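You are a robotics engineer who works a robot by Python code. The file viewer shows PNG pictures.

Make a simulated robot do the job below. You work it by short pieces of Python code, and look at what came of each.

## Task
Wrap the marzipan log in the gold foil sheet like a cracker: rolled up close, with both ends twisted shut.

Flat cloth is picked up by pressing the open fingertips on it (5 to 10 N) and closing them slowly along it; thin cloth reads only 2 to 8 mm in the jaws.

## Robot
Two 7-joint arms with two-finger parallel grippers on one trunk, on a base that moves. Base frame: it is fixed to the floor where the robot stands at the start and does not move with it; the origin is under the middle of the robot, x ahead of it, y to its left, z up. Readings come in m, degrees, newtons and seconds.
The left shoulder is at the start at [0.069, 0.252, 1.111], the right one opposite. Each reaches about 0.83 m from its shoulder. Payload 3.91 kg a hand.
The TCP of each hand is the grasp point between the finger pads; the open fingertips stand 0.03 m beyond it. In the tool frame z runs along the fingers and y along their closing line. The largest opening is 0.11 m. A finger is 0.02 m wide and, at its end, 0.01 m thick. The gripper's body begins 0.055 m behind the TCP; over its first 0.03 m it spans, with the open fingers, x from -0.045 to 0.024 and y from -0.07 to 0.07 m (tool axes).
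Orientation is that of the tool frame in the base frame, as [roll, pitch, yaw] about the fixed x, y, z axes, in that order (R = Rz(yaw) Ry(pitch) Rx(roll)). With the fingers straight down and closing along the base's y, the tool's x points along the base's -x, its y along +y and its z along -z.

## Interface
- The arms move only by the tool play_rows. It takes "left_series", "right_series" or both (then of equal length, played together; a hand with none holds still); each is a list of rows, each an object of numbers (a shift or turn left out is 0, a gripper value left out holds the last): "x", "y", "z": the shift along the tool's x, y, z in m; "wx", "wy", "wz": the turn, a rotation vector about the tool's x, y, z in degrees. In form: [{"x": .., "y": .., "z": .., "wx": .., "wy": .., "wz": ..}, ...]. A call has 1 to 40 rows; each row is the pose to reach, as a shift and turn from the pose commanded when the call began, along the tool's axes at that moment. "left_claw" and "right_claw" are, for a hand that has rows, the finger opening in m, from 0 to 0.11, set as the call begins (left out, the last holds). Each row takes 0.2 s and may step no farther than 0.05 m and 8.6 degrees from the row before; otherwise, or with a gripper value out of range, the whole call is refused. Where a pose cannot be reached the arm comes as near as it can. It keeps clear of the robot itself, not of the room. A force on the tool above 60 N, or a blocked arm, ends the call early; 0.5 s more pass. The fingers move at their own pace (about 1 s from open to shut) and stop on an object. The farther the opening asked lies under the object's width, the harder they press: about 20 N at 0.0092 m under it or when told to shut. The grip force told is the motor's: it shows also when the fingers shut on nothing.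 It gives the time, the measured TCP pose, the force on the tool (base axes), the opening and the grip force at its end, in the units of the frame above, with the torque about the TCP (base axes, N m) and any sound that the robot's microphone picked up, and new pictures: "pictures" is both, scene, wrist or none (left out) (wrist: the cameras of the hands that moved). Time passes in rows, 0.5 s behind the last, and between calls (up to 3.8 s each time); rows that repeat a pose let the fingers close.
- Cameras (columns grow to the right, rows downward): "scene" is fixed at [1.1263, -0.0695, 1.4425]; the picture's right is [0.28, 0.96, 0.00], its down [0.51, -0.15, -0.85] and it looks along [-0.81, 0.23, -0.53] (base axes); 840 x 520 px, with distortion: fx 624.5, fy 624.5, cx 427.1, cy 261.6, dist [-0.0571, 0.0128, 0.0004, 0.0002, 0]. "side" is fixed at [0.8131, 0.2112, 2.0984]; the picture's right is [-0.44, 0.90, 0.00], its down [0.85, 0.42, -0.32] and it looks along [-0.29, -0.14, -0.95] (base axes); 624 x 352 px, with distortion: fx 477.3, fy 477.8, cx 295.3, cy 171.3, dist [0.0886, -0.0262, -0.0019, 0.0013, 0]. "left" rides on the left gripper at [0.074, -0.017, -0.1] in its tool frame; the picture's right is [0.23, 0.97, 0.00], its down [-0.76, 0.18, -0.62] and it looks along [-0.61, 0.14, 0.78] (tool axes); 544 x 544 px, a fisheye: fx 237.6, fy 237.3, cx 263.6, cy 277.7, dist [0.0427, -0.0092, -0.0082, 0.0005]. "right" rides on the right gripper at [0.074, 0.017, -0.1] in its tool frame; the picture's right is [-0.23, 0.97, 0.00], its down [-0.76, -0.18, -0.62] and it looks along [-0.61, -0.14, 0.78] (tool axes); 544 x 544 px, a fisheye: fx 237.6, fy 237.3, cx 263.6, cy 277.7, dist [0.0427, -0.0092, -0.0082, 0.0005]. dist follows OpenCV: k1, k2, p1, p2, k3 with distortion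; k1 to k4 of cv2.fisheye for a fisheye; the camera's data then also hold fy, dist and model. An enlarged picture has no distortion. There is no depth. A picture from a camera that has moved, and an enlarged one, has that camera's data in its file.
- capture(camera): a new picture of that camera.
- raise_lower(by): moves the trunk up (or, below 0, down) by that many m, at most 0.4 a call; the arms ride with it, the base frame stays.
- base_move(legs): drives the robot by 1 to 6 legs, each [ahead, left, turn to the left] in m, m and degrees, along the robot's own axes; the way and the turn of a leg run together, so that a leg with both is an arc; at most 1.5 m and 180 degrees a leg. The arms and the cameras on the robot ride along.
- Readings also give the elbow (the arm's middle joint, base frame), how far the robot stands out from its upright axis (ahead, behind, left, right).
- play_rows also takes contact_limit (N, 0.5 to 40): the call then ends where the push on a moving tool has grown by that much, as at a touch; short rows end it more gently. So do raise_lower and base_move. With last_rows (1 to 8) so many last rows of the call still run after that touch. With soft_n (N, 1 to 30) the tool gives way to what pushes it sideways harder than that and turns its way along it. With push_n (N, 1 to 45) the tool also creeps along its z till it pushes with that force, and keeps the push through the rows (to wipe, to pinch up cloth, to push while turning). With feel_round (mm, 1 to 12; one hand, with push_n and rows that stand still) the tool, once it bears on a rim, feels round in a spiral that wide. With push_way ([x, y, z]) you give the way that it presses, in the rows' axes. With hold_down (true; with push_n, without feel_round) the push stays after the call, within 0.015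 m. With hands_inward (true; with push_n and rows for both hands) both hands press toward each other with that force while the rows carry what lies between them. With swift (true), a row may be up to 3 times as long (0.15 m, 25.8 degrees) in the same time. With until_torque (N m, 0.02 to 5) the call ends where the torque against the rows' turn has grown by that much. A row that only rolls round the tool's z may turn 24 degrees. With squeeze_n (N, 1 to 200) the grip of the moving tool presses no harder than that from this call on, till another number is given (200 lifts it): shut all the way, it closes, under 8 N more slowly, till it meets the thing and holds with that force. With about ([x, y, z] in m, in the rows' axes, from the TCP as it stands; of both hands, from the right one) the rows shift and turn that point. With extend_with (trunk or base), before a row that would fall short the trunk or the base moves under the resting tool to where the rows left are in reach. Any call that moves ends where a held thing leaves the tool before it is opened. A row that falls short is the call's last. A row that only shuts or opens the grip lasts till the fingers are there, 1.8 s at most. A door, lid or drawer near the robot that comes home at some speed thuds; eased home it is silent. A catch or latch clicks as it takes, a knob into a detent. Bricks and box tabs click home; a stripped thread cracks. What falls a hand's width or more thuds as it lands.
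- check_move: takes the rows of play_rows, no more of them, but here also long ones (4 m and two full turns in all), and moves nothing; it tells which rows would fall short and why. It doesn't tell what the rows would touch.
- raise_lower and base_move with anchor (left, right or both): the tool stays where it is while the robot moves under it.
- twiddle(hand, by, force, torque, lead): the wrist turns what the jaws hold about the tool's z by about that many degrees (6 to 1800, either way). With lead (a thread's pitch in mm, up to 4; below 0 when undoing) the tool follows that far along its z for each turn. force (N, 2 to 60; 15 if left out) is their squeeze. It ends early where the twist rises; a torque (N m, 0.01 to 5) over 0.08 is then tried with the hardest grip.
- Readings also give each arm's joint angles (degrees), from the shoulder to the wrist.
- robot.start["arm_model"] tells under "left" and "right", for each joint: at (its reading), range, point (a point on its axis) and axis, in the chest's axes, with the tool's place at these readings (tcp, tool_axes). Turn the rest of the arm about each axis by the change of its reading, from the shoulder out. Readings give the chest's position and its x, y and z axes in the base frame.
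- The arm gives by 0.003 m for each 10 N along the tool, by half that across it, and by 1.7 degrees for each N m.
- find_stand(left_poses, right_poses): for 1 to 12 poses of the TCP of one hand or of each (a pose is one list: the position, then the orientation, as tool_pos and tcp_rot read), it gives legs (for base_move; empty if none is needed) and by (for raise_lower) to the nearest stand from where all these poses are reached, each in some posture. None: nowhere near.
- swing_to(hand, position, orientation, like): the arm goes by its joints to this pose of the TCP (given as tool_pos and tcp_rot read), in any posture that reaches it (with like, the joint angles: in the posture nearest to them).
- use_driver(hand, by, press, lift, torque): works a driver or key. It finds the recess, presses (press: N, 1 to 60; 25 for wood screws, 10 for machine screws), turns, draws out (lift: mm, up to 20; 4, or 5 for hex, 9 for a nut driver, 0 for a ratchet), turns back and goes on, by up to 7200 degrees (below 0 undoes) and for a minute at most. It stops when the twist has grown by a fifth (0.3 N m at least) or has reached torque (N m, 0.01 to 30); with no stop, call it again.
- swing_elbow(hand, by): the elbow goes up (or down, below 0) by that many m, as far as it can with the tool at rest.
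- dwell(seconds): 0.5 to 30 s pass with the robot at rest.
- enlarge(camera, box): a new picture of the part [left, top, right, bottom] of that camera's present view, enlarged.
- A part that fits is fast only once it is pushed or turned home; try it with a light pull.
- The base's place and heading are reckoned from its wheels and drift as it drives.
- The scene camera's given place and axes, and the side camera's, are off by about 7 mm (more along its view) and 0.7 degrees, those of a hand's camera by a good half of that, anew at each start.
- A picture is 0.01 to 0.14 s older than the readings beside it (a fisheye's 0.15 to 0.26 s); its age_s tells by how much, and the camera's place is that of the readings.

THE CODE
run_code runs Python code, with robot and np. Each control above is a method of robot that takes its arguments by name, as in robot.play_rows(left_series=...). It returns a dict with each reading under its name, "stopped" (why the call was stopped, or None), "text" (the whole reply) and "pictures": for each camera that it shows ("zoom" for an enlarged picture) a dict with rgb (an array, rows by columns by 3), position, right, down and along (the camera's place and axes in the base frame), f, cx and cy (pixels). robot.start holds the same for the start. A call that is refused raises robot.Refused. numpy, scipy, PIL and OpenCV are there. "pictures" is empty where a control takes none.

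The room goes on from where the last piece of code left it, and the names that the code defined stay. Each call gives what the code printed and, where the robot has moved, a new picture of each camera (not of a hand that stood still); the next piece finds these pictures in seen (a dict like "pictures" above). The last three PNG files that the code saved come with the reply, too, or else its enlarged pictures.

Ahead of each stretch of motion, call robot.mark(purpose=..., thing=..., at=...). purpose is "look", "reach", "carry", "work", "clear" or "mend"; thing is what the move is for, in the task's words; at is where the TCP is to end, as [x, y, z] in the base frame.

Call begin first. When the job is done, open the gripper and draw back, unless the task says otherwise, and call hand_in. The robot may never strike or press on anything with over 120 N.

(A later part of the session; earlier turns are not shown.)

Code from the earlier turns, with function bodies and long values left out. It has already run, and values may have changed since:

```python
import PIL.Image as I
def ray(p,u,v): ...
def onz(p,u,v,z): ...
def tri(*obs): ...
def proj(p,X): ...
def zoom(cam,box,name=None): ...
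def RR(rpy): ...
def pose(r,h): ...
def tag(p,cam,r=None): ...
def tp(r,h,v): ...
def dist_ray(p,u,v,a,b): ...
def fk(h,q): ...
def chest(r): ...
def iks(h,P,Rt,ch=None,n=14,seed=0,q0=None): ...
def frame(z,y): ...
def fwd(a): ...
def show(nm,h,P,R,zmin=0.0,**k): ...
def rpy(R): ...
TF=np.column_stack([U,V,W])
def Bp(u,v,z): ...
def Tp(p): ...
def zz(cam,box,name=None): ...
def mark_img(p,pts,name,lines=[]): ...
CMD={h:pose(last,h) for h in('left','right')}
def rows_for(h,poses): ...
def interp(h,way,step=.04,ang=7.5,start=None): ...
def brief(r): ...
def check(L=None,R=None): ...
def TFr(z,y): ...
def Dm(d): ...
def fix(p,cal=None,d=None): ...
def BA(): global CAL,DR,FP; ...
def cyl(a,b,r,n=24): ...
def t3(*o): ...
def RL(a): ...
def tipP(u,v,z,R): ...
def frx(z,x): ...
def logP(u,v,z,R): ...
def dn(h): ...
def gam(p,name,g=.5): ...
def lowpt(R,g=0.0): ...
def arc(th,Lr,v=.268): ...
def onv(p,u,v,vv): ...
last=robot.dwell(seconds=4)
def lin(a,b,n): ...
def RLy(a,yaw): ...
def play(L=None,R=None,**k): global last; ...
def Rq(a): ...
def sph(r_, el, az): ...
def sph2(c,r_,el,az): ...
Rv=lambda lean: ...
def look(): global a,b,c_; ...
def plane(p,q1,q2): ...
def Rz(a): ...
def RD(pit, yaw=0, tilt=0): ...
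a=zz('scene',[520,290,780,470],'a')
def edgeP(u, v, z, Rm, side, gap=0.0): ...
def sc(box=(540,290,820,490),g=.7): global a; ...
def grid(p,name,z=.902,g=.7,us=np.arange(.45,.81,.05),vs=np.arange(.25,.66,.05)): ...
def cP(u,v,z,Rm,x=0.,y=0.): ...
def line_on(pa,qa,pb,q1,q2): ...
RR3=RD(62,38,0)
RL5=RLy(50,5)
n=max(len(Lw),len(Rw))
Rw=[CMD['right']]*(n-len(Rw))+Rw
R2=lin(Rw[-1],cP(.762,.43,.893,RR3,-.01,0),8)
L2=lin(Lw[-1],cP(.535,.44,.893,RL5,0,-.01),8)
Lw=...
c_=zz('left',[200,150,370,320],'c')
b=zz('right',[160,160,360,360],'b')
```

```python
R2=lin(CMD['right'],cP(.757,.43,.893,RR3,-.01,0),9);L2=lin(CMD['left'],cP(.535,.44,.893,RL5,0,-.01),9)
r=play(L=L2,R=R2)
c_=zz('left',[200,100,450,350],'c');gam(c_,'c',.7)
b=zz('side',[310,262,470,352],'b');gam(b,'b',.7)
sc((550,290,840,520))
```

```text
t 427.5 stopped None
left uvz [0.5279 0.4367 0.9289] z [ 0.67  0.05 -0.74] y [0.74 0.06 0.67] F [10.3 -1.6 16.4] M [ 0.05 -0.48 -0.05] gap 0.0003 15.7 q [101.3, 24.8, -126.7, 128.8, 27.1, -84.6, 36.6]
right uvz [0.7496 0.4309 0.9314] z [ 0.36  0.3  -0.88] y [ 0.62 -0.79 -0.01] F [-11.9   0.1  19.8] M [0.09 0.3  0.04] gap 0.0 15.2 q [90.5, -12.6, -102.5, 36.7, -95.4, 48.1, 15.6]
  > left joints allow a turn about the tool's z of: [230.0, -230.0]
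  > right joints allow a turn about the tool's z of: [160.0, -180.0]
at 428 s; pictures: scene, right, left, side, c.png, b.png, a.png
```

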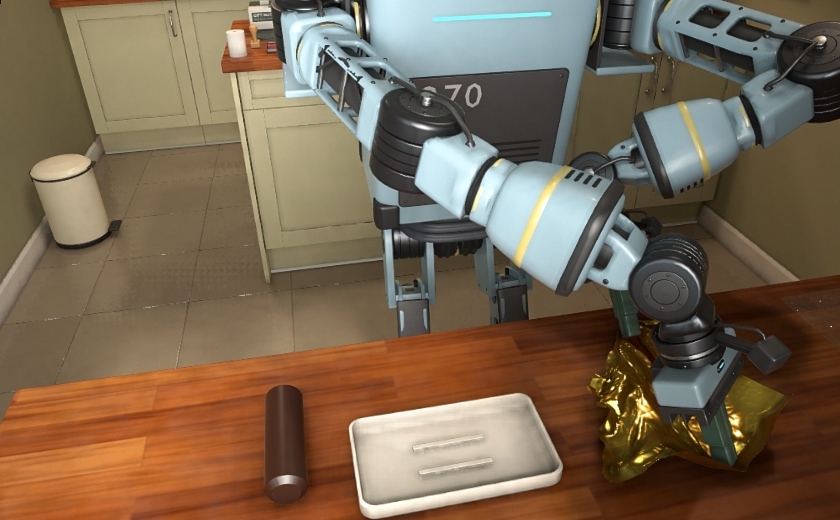

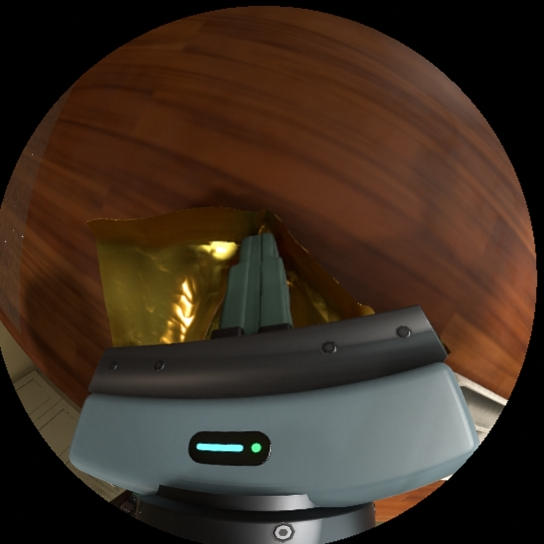

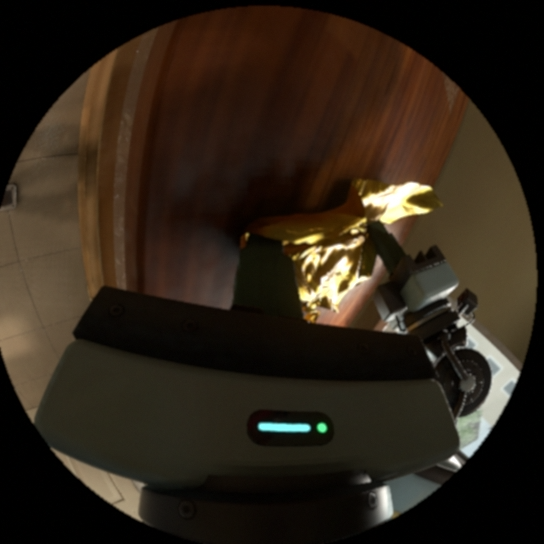

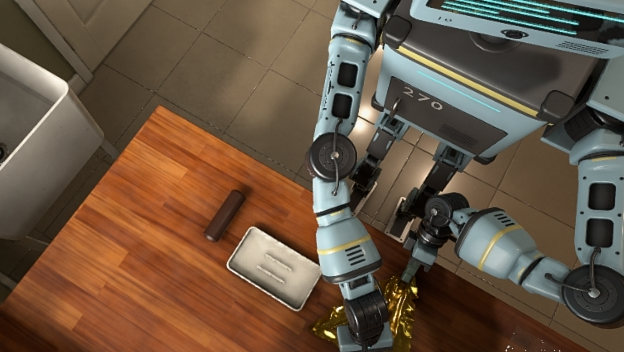

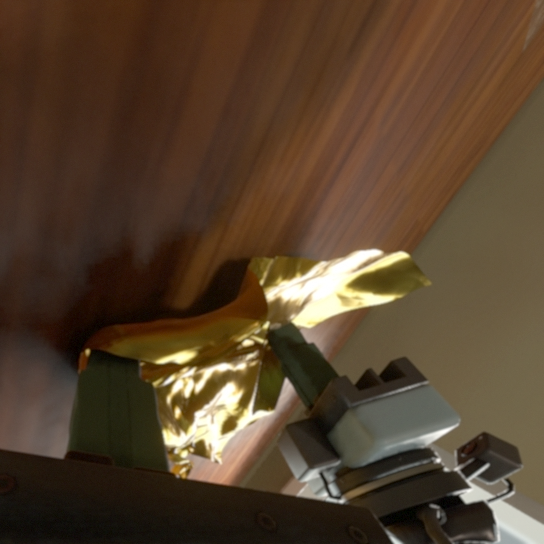

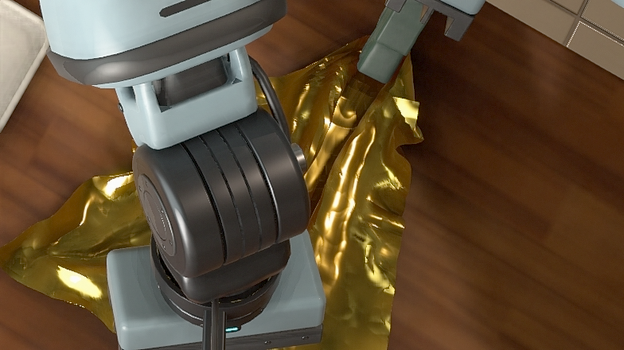

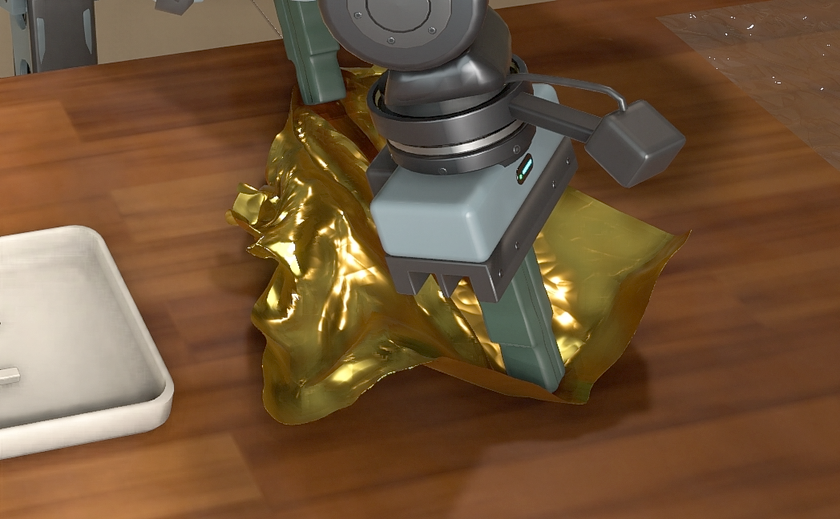

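```python
Rw=interp('right',[cP(.752,.43,.905,RR3,-.01,0)+(.007,),cP(.748,.425,.95,RR3,-.01,0)+(.025,),cP(.70,.33,1.03,RD(66,25,10),-.01,0)])
Lw=interp('left',[cP(.54,.44,.905,RL5,0,-.01)+(.007,),cP(.53,.44,.945,RL5,0,-.01)+(.02,),cP(.51,.47,.99,RLy(50,-5),0,-.01)])
robot.mark(purpose='reach',thing='crimped near corners of the gold foil sheet',at=list(map(float,Lw[-1][0])))
r=play(L=Lw,R=Rw,left_claw=.02)
c_=zz('left',[230,130,400,300],'c');gam(c_,'c',.7)
b=zz('side',[305,255,477,352],'b');gam(b,'b',.7)
sc((560,295,820,500))
```

```text
RESET left
RESET right
t 430.3 stopped None
left uvz [0.501  0.4644 1.0092] z [ 0.64 -0.04 -0.76] y [ 0.76 -0.04  0.64] F [-0.4 -0.2  0.2] M [ 0.01 -0.03  0.01] gap 0.02 0.0 q [115.2, 35.6, -125.6, 144.0, 34.3, -80.2, 27.5]
right uvz [0.7092 0.3485 1.0394] z [ 0.32  0.3  -0.9 ] y [ 0.47 -0.87 -0.13] F [-0.7 -0.4 -0.3] M [ 0.01  0.   -0.03] gap 0.0 15.8 q [105.6, 10.7, -101.9, 75.8, -94.1, 55.9, 41.7]
  > left hand out of reach, approached as far as the arm can: row 7 (row 7: joint 4 at its end (1 is at the shoulder); short by 0.011 m and 2.0 degrees)
  > left joints allow a turn about the tool's z of: [220.0, -250.0]
  > right joints allow a turn about the tool's z of: [130.0, -210.0]
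at 430 s; pictures: scene, right, left, side, c.png, b.png, a.png
```

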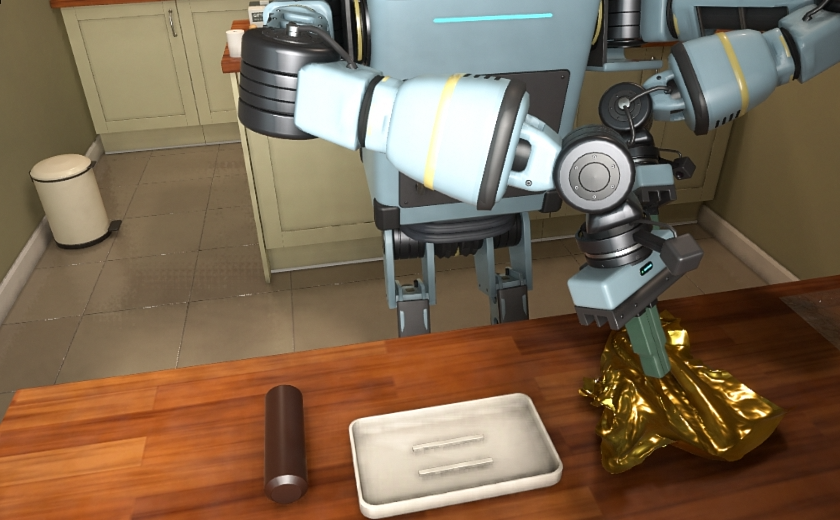

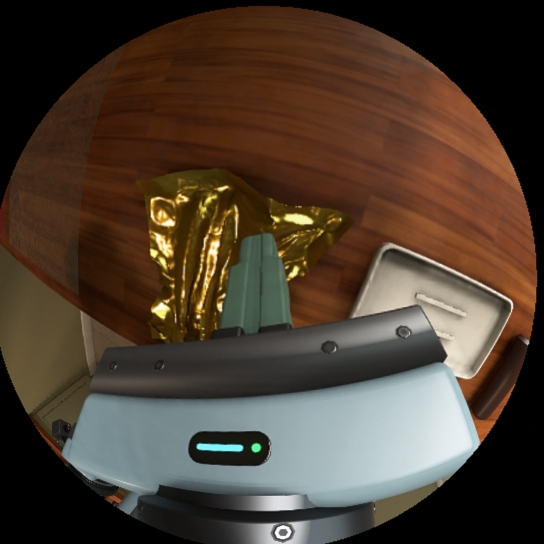

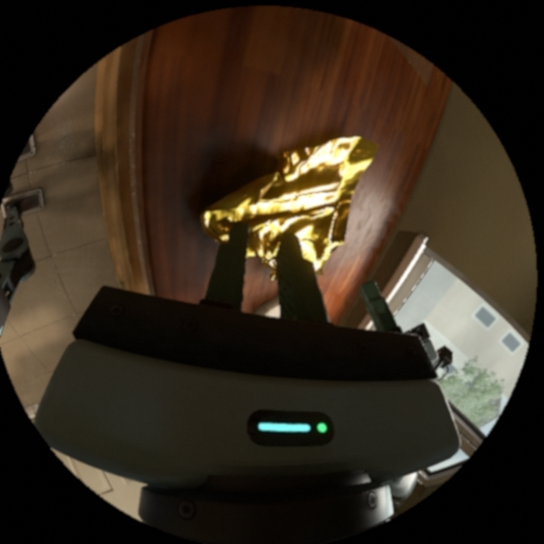

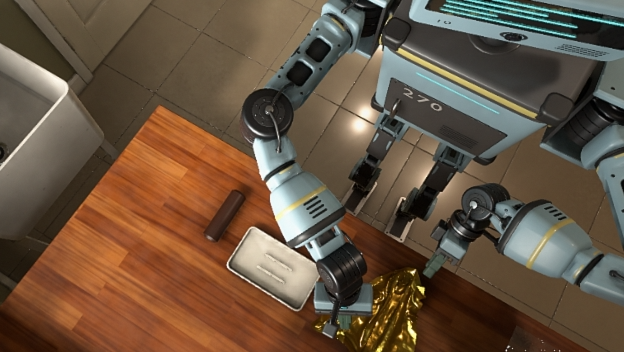

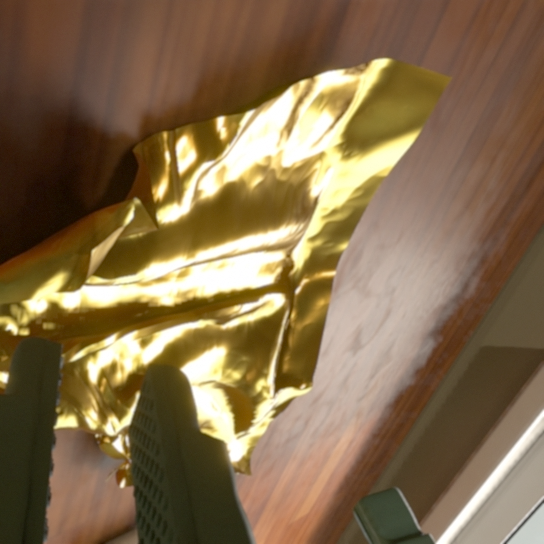

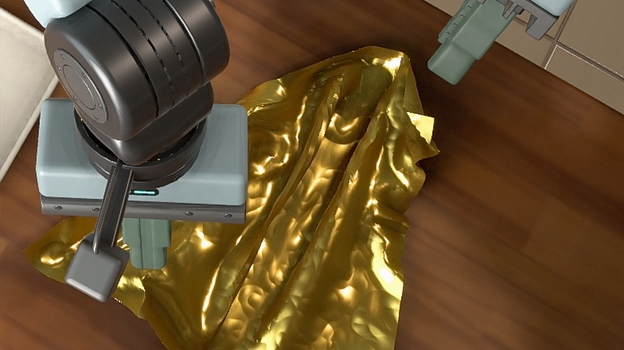

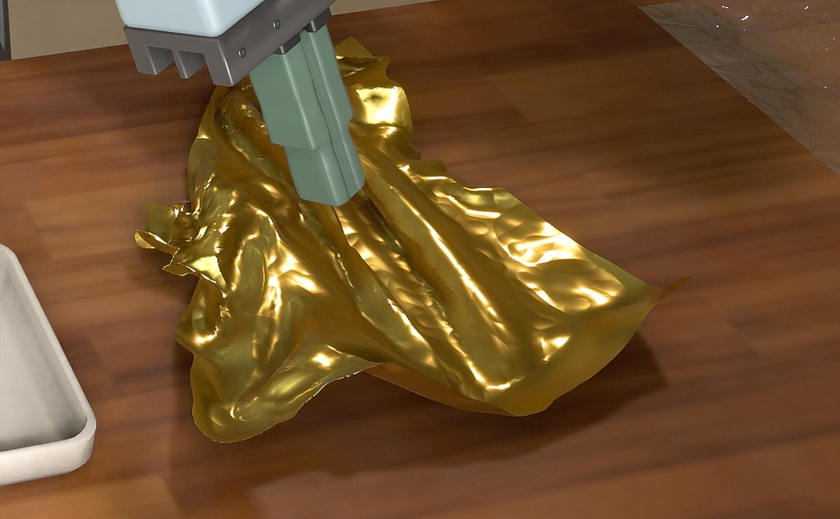

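```python
a=zz('scene',[568,360,648,420],'a');gam(a,'a',.6)
b=zz('side',[395,262,445,312],'b');gam(b,'b',.7)
c_=zz('left',[192,160,302,270],'c');gam(c_,'c',.8)
```

```text
at 430 s; pictures: a.png, b.png, c.png
```

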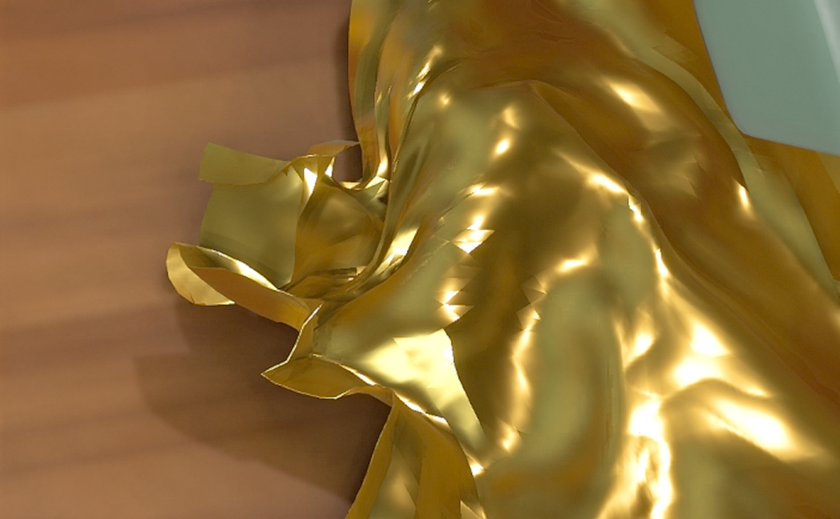

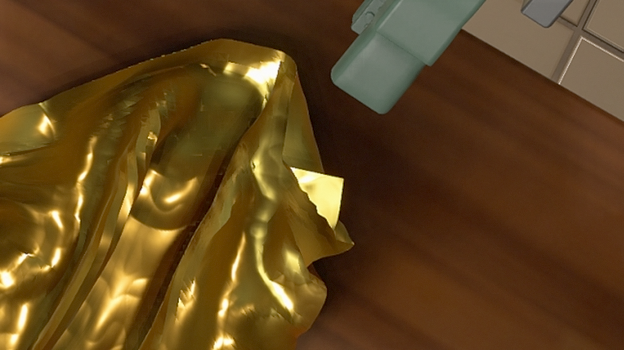

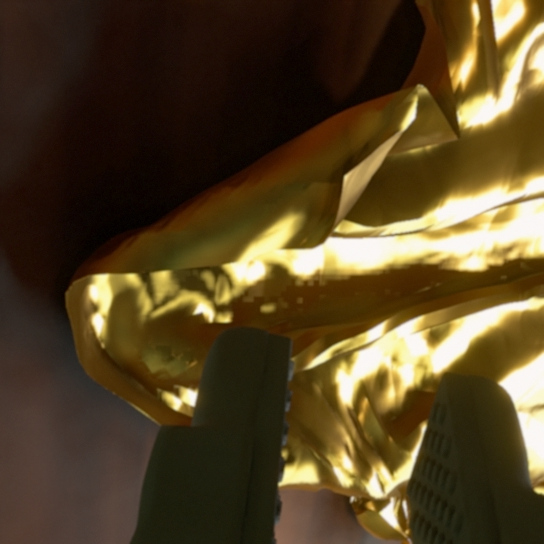

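```python
for nm,q1,q2 in[('tip',(282,55),(70,290)),('walltop',(252,165),(325,243)),('flapbase1',(290,167),(335,232)),('corner',(343,178),(343,175)),('flapbase2',(335,228),(400,130)),('foldend',(353,243),(420,85)),('valley',(312,265),(458,138))]:
    print(nm,t3((b,*q1),(c_,*q2)))
print(Tp(fix(c_)['position']))
d_=zz('right',[225,190,375,340],'d');gam(d_,'d',.6)
e_=zz('left',[262,235,322,295],'e');gam(e_,'e',.7)
```

```text
tip (array([0.5168, 0.446 , 0.9163]), [0.0017, 0.0017])
walltop (array([0.5602, 0.4537, 0.9319]), [0.0012, 0.0012])
flapbase1 (array([0.5551, 0.462 , 0.9407]), [0.0006, 0.0006])
corner (array([0.5498, 0.4764, 0.9466]), [0.002, 0.002])
flapbase2 (array([0.5649, 0.4816, 0.9427]), [0.0022, 0.0022])
foldend (array([0.5665, 0.4889, 0.9434]), [0.0019, 0.0019])
valley (array([0.5795, 0.4798, 0.9434]), [0.0026, 0.0026])
[0.4291 0.5365 1.0756]
at 430 s; pictures: d.png, e.png
```

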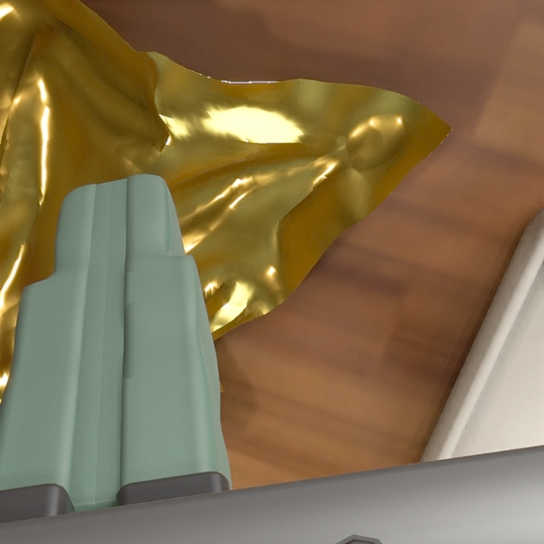

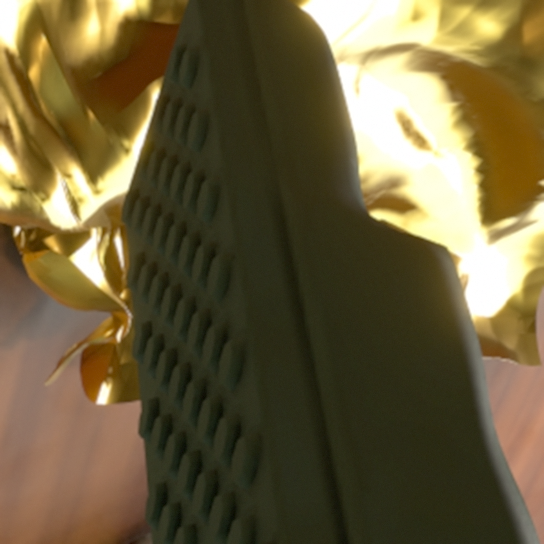

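```python
for h in('left','right'): CMD[h]=pose(last,h)
scn=tag(seen['scene'],'scene');rt=tag(seen['right'],'right');lf=tag(seen['left'],'left')
print('C',t3((rt,138,181),(lf,378,141)),t3((scn,785,409),(lf,378,141)))
print('left edge',t3((rt,150,215),(lf,340,138)))
RG=RLy(38,-45)
G=np.array([.556,.469,.944]);ax=TF.T@RG[:,2]
Lw=interp('left',[tipP(*(G-.035*ax),RG)+(.025,),tipP(*(G-.012*ax),RG)+(.012,)])
RR4=RD(58,45,0)
Rw=interp('right',[cP(.70,.49,.99,RR4,-.01,0)])
print(len(Lw),robot.check_move(left_series=rows_for('left',Lw))['text'][:500])
print(robot.check_move(right_series=rows_for('right',interp('right',[cP(.70,.49,.99,RR4,-.01,0),cP(.70,.51,.893,RR4,-.01,0),cP(.75,.53,.893,RR4,-.01,0)])))['text'][:500])
```

```text
C (array([0.7367, 0.5329, 0.938 ]), [0.0001, 0.0001]) (array([0.734 , 0.5291, 0.9359]), [0.0049, 0.0049])
left edge (array([0.6948, 0.5233, 0.9106]), [0.0033, 0.0033])
8 left hand would fall short: row 1, 2 (row 1: joint 4 at its end (1 is at the shoulder); short by 0.004 m and 4.0 degrees; another posture of the arm reaches the last pose; with extend_with the robot looks for a place from which the rows are in reach)
right hand would fall short: row 8, 9 (row 8: the arm would meet the robot's body; short by 0.022 m and 0.0 degrees; no clear posture reaches the last pose from here; it does with the base 0.1 m ahead and 0.0 to the left; with extend_with the robot looks for a place from which the rows are in reach)
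at 430 s; pictures: scene, side
```

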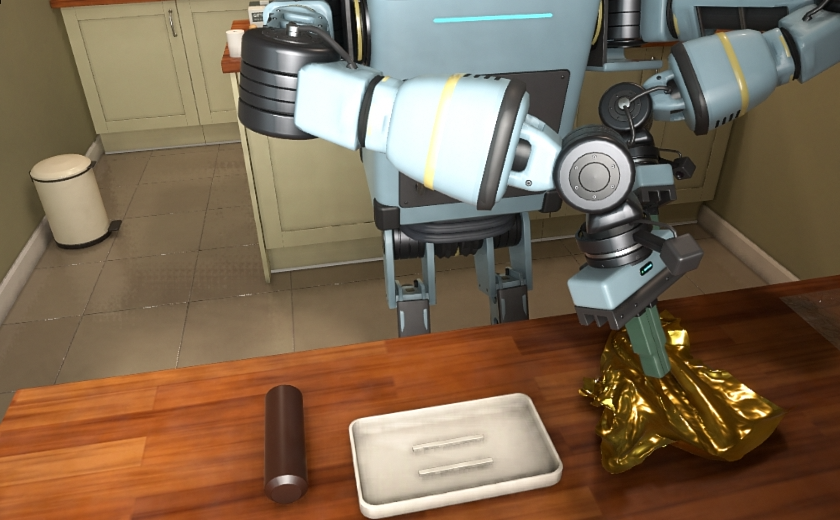

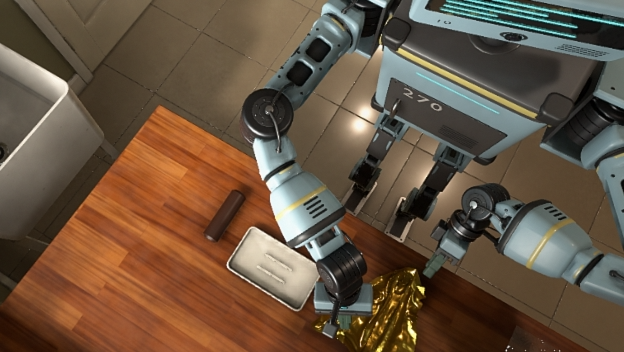

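```python
robot.mark(purpose='reach',thing='left corners of the gold foil sheet',at=list(map(float,Bp(.54,.49,.965))))
r=robot.base_move(legs=[[-.03,.12,0]]);last=r;brief(r)
for h in('left','right'): CMD[h]=pose(r,h)
print({k:r[k] for k in r if 'base' in k or 'chest' in k})
```

```text
t 432.4 stopped None
left uvz [0.4699 0.5847 1.0085] z [ 0.64 -0.04 -0.76] y [ 0.76 -0.04  0.64] F [-0.8  0.   0.2] M [0.04 0.01 0.04] gap 0.02 0.1 q [115.1, 35.5, -125.6, 143.9, 34.2, -80.1, 27.5]
right uvz [0.6789 0.4703 1.0395] z [ 0.32  0.3  -0.9 ] y [ 0.47 -0.87 -0.13] F [-0.1  0.1  0.6] M [-0.04 -0.04 -0.02] gap 0.0 15.6 q [105.5, 10.7, -101.9, 75.7, -94.1, 55.9, 41.5]
{'chest position': [0.1458, 0.4263, 1.2458], 'chest axes': [[0.9753, -0.0849, -0.2037], [0.0866, 0.9962, -0.0004], [0.203, -0.0172, 0.979]]}
at 432 s; pictures: scene, right, left, side
```

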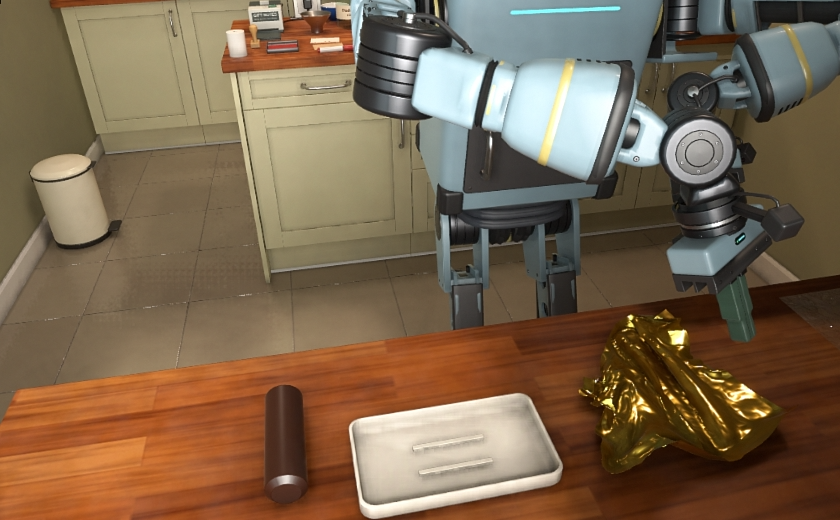

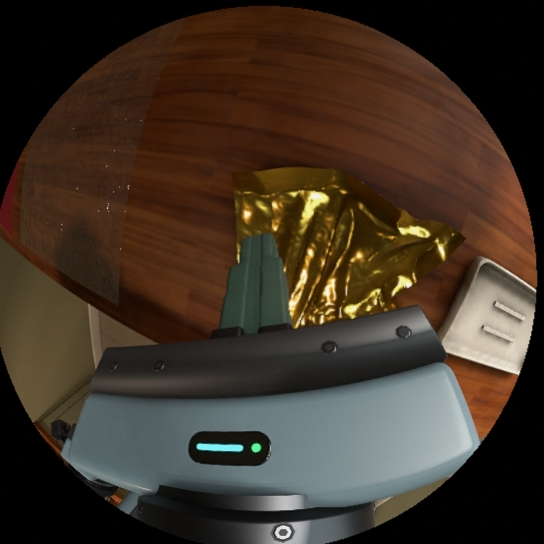

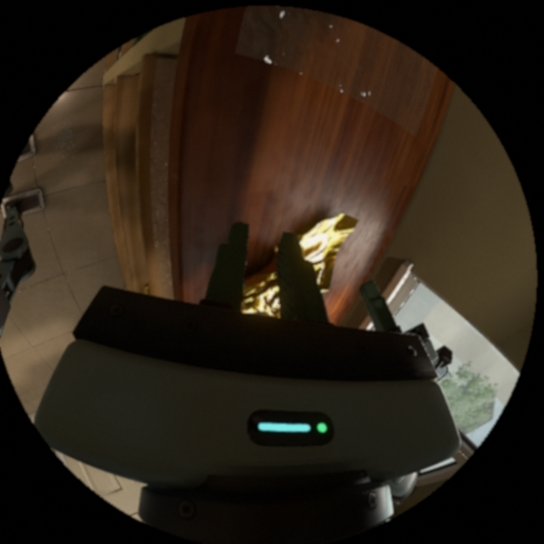

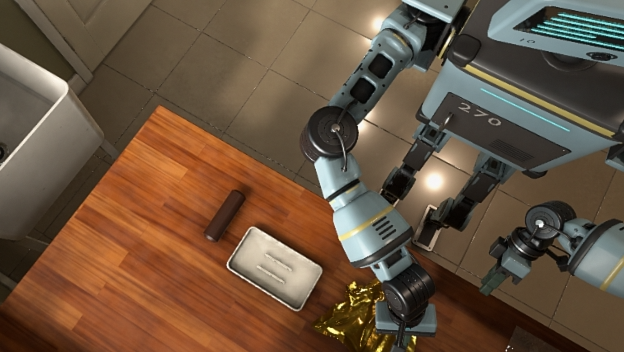

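```python
import cv2
def overlay(cam,box,pts,name,g=.7):
    p=zz(cam,box,name);P=fix(p);im=(255*(p['rgb']/255.)**g).astype(np.uint8).copy()
    for q in pts:
        x,y=np.array(proj(P,q)).ravel();cv2.circle(im,(int(round(x)),int(round(y))),3,(255,0,0),-1)
    I.fromarray(im).save(name+'.png');return p
def tips(h,gap):
    return [tp(last,h,[x,s*(gap/2+y),.03]) for x in(-.01,.01) for s in(-1,1) for y in(0,.009)]
a=overlay('scene',[700,290,790,350],tips('right',0),'a')
b=overlay('side',[465,255,535,305],tips('left',.02),'b')
rt2=tag(seen['right'],'right')
c_=zz('right',[215,150,335,270],'c');gam(c_,'c',.6)
print('C now',Tp(onz(fix(rt2),232,172,.938)))
```

```text
C now [0.7368 0.5415 0.938 ]
at 432 s; pictures: a.png, b.png, c.png
```

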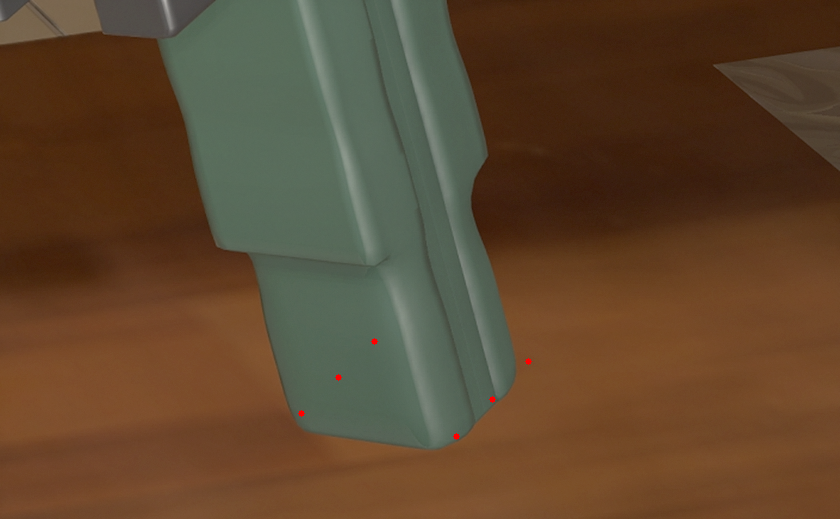

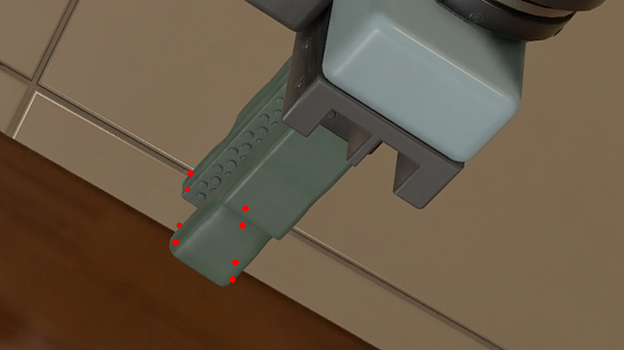

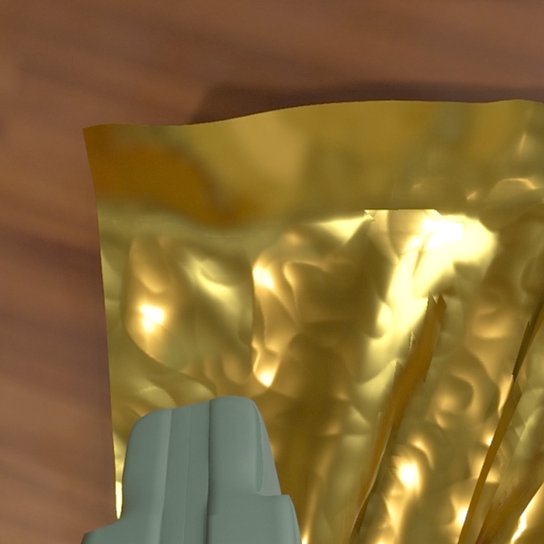

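```python
RG=RLy(38,-47)
G=np.array([.556,.471,.944]);ax=TF.T@RG[:,2]
Lw=interp('left',[tipP(*(G-.06*ax),RLy(42,-35))+(.025,),tipP(*(G-.02*ax),RG)+(.014,)])
RR4=RD(60,35,0)
Rw=interp('right',[cP(.712,.512,.965,RR4,-.01,0)],step=.02)
print(len(Lw),robot.check_move(left_series=rows_for('left',Lw))['text'][:400])
print(robot.check_move(right_series=rows_for('right',interp('right',[cP(.712,.512,.965,RR4,-.01,0),cP(.712,.512,.893,RR4,-.01,0),cP(.765,.545,.893,RR4,-.01,0)])))['text'][:400])
```

```text
8 every row is in reach
right hand would fall short: row 6 (row 6: the arm is stretched; short by 0.009 m and 0.0 degrees; the last pose is in reach with the trunk moved by -0.1 m; with extend_with the robot looks for a place from which the rows are in reach)
at 432 s; pictures: scene, side
```

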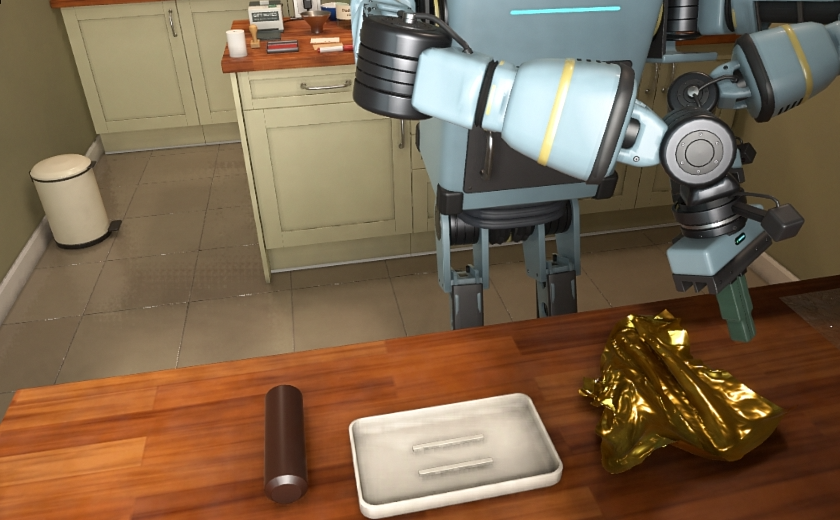

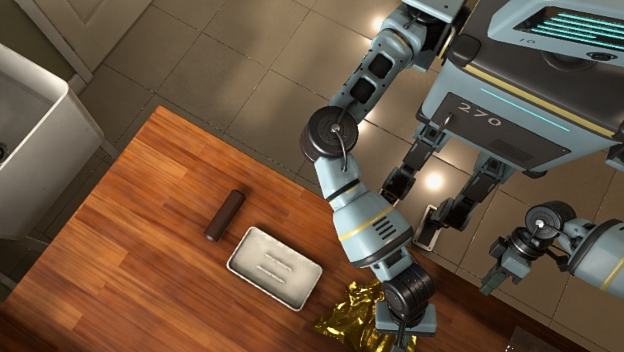

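```python
RR4=RD(52,33,0)
Rw=interp('right',[cP(.712,.512,.965,RR4,-.01,0)],step=.02)
robot.mark(purpose='reach',thing='left corners of the gold foil sheet',at=list(map(float,Lw[-1][0])))
r=play(L=Lw,R=Rw,left_claw=.026)
c_=zz('left',[205,170,325,290],'c');gam(c_,'c',.7)
a=overlay('scene',[640,280,740,345],[],'a')
```

```text
t 435.2 stopped None
left uvz [0.5289 0.4994 0.9772] z [ 0.54 -0.57 -0.62] y [ 0.42 -0.45  0.79] F [ 0.1 -0.2  0.1] M [-0.01  0.02  0.01] gap 0.0258 0.1 q [107.9, 37.2, -127.5, 126.0, 7.4, -37.9, 1.3]
right uvz [0.7019 0.5076 0.9946] z [ 0.51  0.34 -0.79] y [ 0.55 -0.84 -0.01] F [-1.8 -0.4 -0.4] M [0.01 0.   0.  ] gap 0.0 15.7 q [101.4, 5.3, -107.5, 72.7, -114.3, 43.9, 49.9]
  > left joints allow a turn about the tool's z of: [200.0, -290.0]
  > right joints allow a turn about the tool's z of: [160.0, -230.0]
at 435 s; pictures: scene, right, left, side, c.png, a.png
```

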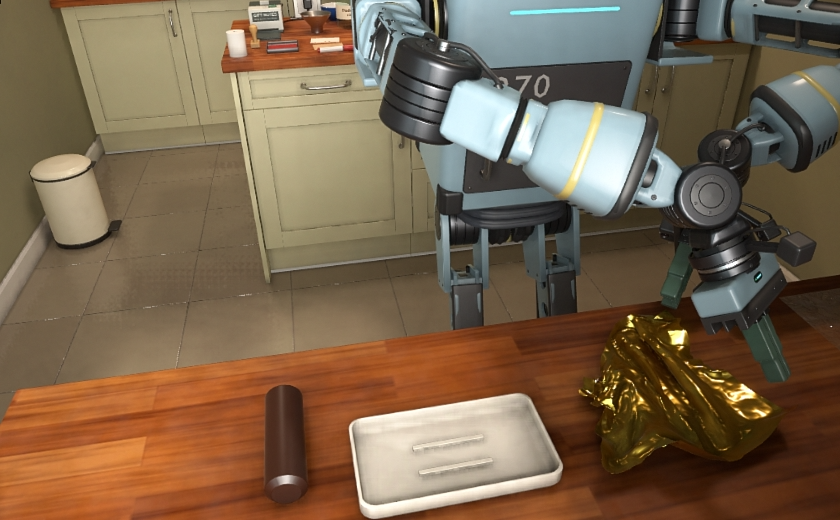

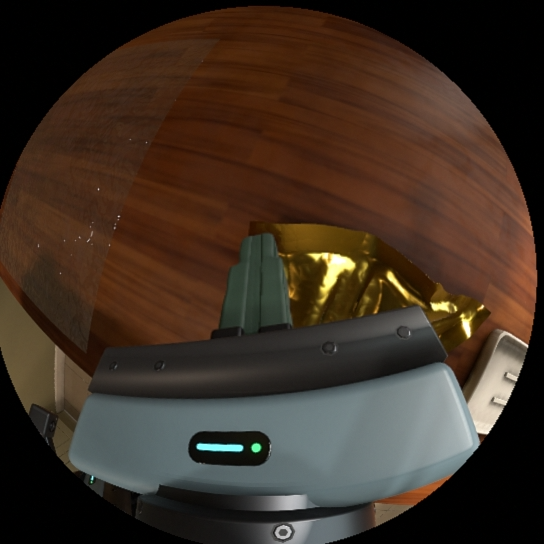

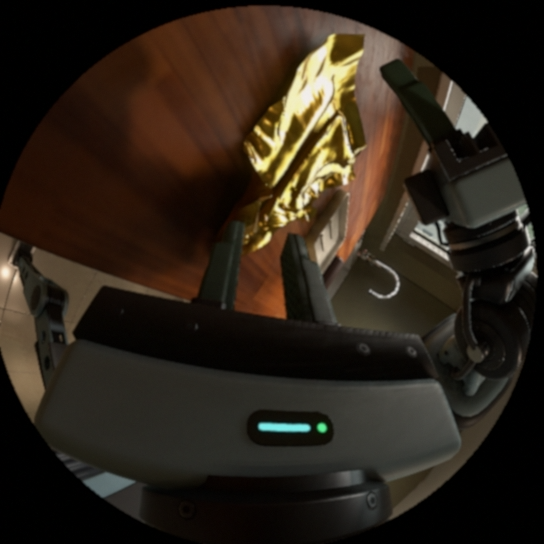

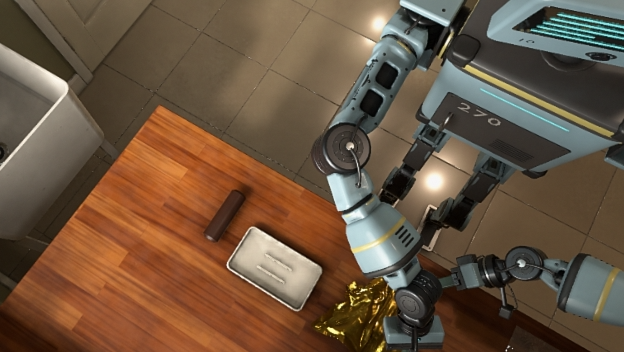

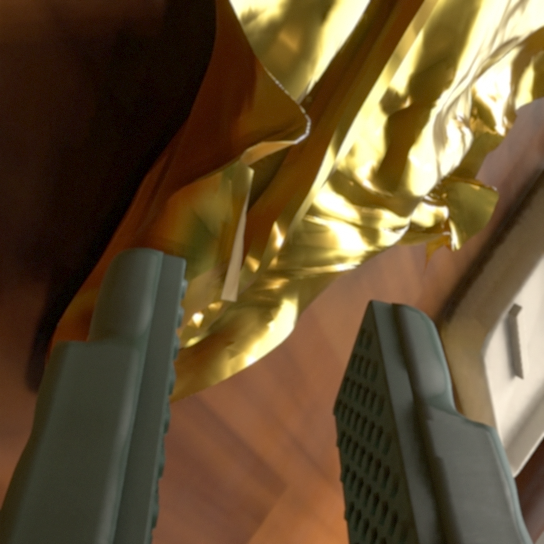

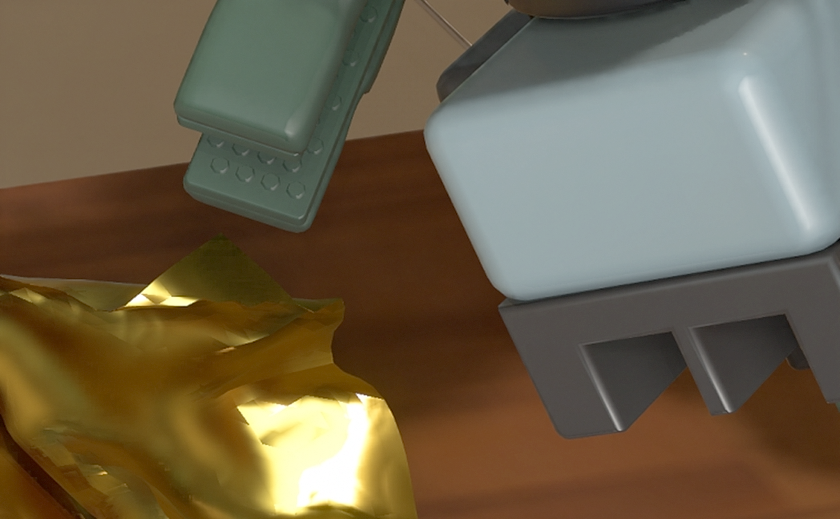

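```python
def intool(h,q):
    p,Rm=pose(last,h);return np.round(Rm.T@(Bp(*q)-p),4)
for nm,q1,q2 in[('corner?',(220,235),(222,298)),('corner?',(220,235),(240,235)),('baseL',(295,300),(250,170)),('baseR',(125,307),(235,298)),('foldend',(344,300),(305,138))]:
    x,e=t3((a,*q1),(c_,*q2));print(nm,x,e,intool('left',x))
```

```text
corner? [0.5488 0.4782 0.9463] [0.0018, 0.0018] [-0.0001 -0.0065  0.042 ]
corner? [0.5546 0.4786 0.9461] [0.0029, 0.0029] [ 0.0044 -0.0044  0.045 ]
baseL [0.5651 0.4844 0.9423] [0.0001, 0.0001] [ 0.016  -0.0056  0.0497]
baseR [0.5536 0.46   0.9378] [0.0017, 0.0017] [-0.009  -0.0029  0.0602]
foldend [0.5727 0.4868 0.9481] [0.0006, 0.0006] [0.0233 0.0011 0.0488]
at 435 s; pictures: none, as the robot has not moved
```

```python
def rel(h,x=0,y=0,z=0,R=None):
    p,Rm=CMD[h];return (p+Rm@np.array([x,y,z]),Rm if R is None else R)
r=play(L=interp('left',[rel('left',.002,-.003,.024)+(.009,)]))
Rw=[CMD['right']]*2+interp('right',[cP(.713,.513,.92,RR4,-.01,0)+(.025,),cP(.713,.513,.892,RR4,-.01,0)+(.008,)])
r=play(L=[CMD['left']],R=Rw,left_claw=0.)
c_=zz('left',[205,170,325,290],'c');gam(c_,'c',.7)
b=zz('right',[160,160,360,360],'b');gam(b,'b',.6)
```

```text
t 436.2 stopped None
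left uvz [0.5428 0.4879 0.9582] z [ 0.54 -0.57 -0.62] y [ 0.42 -0.45  0.79] F [-0.4 -0.6  0. ] M [-0.01  0.04 -0.01] gap 0.0258 0.1 q [104.8, 34.4, -126.4, 121.3, 6.5, -36.9, 1.7]
right uvz [0.7021 0.5076 0.9945] z [ 0.51  0.34 -0.79] y [ 0.55 -0.84 -0.01] F [ 0.9 -0.8 -0.3] M [-0.01 -0.05 -0.04] gap 0.0 15.3 q [101.4, 5.3, -107.5, 72.7, -114.3, 43.9, 49.9]
  > left joints allow a turn about the tool's z of: [210.0, -290.0]
t 439.5 stopped None
left uvz [0.5426 0.4886 0.9583] z [ 0.54 -0.57 -0.62] y [ 0.42 -0.45  0.79] F [-0.2 -0.  -0.3] M [ 0.01 -0.01  0.01] gap 0.0016 19.8 q [104.9, 34.6, -126.4, 121.1, 6.5, -36.5, 1.6]
right uvz [0.7039 0.5078 0.9295] z [ 0.53  0.34 -0.78] y [ 0.54 -0.84  0.  ] F [-2.9 -3.1 18.1] M [ 0.   -0.14  0.01] gap 0.0 15.8 q [94.1, 3.0, -109.3, 66.5, -120.9, 39.0, 51.3]
  > left joints allow a turn about the tool's z of: [210.0, -290.0]
  > right joints allow a turn about the tool's z of: [160.0, -240.0]
at 440 s; pictures: scene, right, left, side, c.png, b.png
```

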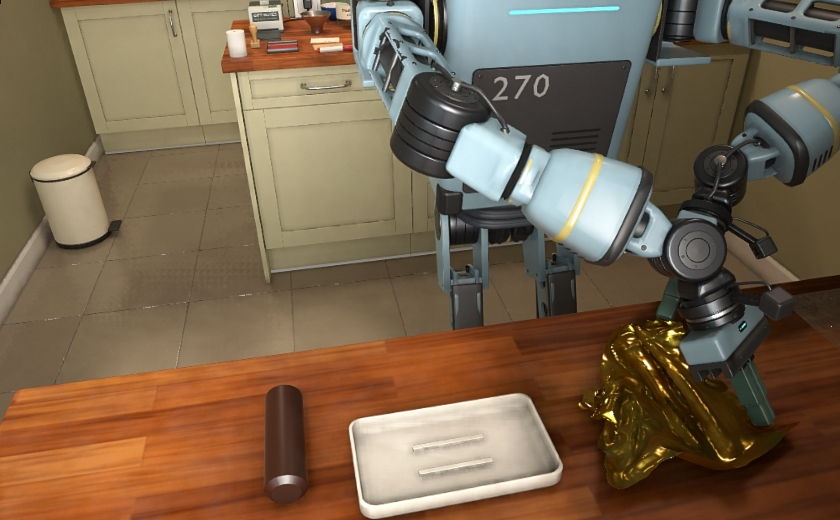

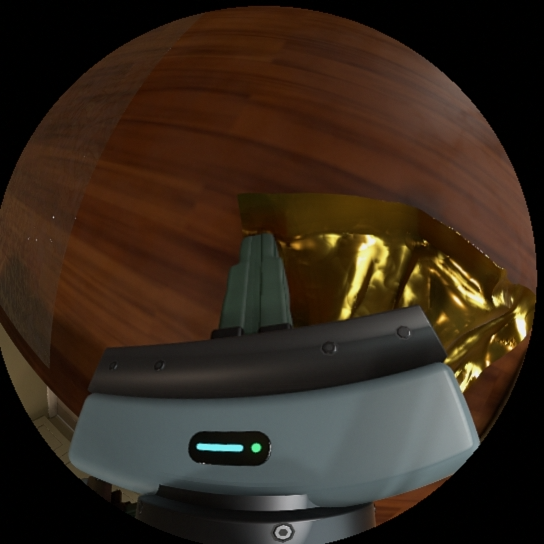

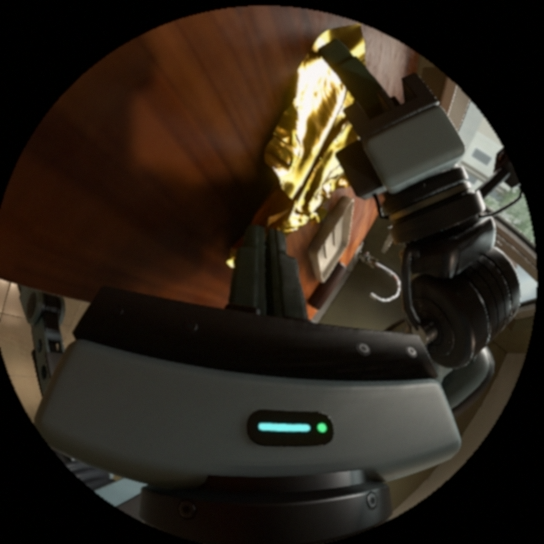

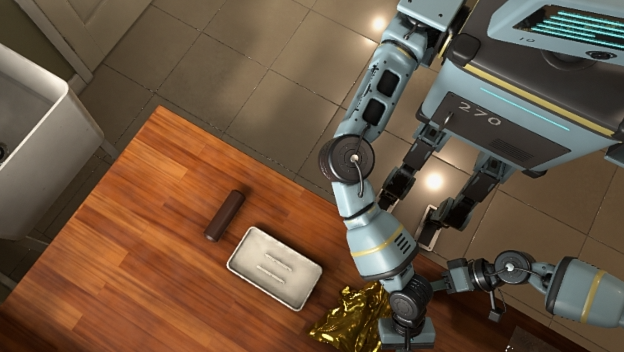

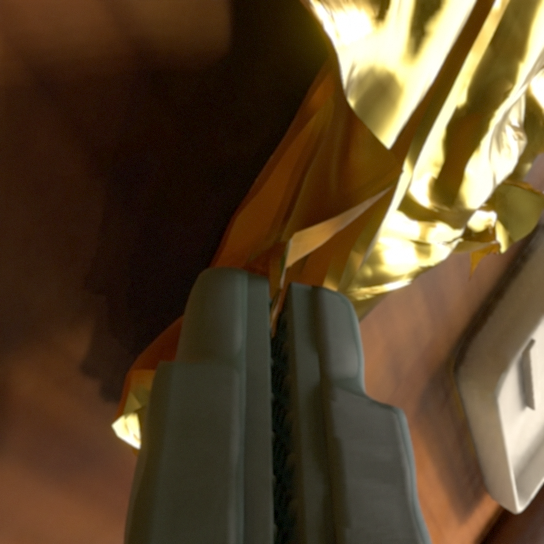

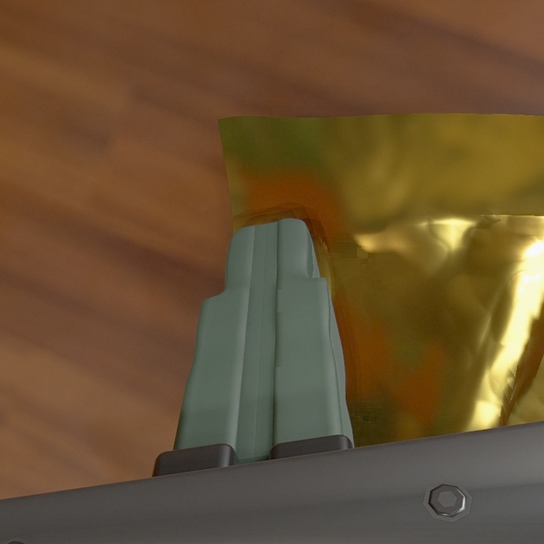

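```python
RG2=RLy(38,-32)
Lw=interp('left',[tipP(.535,.50,.935,RLy(38,-42))+(.012,),tipP(.513,.55,.925,RG2)+(.01,)])
Rw=lin(CMD['right'],cP(.726,.543,.891,RR4,-.01,0),len(Lw))
print(robot.check_move(left_series=rows_for('left',Lw),right_series=rows_for('right',Rw))['text'][:400])
robot.mark(purpose='work',thing='left edge of the gold foil sheet, pulling it straight',at=list(map(float,Lw[-1][0])))
r=play(L=Lw,R=Rw)
c_=zz('left',[210,60,430,280],'c');gam(c_,'c',.7)
sc((560,290,840,500))
```

```text
every row is in reach
t 442.2 stopped None
left uvz [0.4975 0.5649 0.9458] z [ 0.68 -0.42 -0.61] y [ 0.51 -0.33  0.79] F [10.8 -1.6 -1. ] M [ 0.01 -0.14 -0.02] gap 0.0014 20.1 q [95.2, 47.9, -124.5, 133.6, -2.4, -54.3, 4.1]
right uvz [0.7145 0.5388 0.9301] z [ 0.52  0.34 -0.78] y [ 0.55 -0.84 -0.01] F [-10.2  -3.3  20.1] M [-0.03  0.14  0.  ] gap 0.0 15.9 q [93.0, -3.9, -109.3, 56.2, -114.5, 38.0, 45.2]
  > left joints allow a turn about the tool's z of: [200.0, -280.0]
  > right joints allow a turn about the tool's z of: [160.0, -220.0]
at 442 s; pictures: scene, right, left, side, c.png, a.png
```

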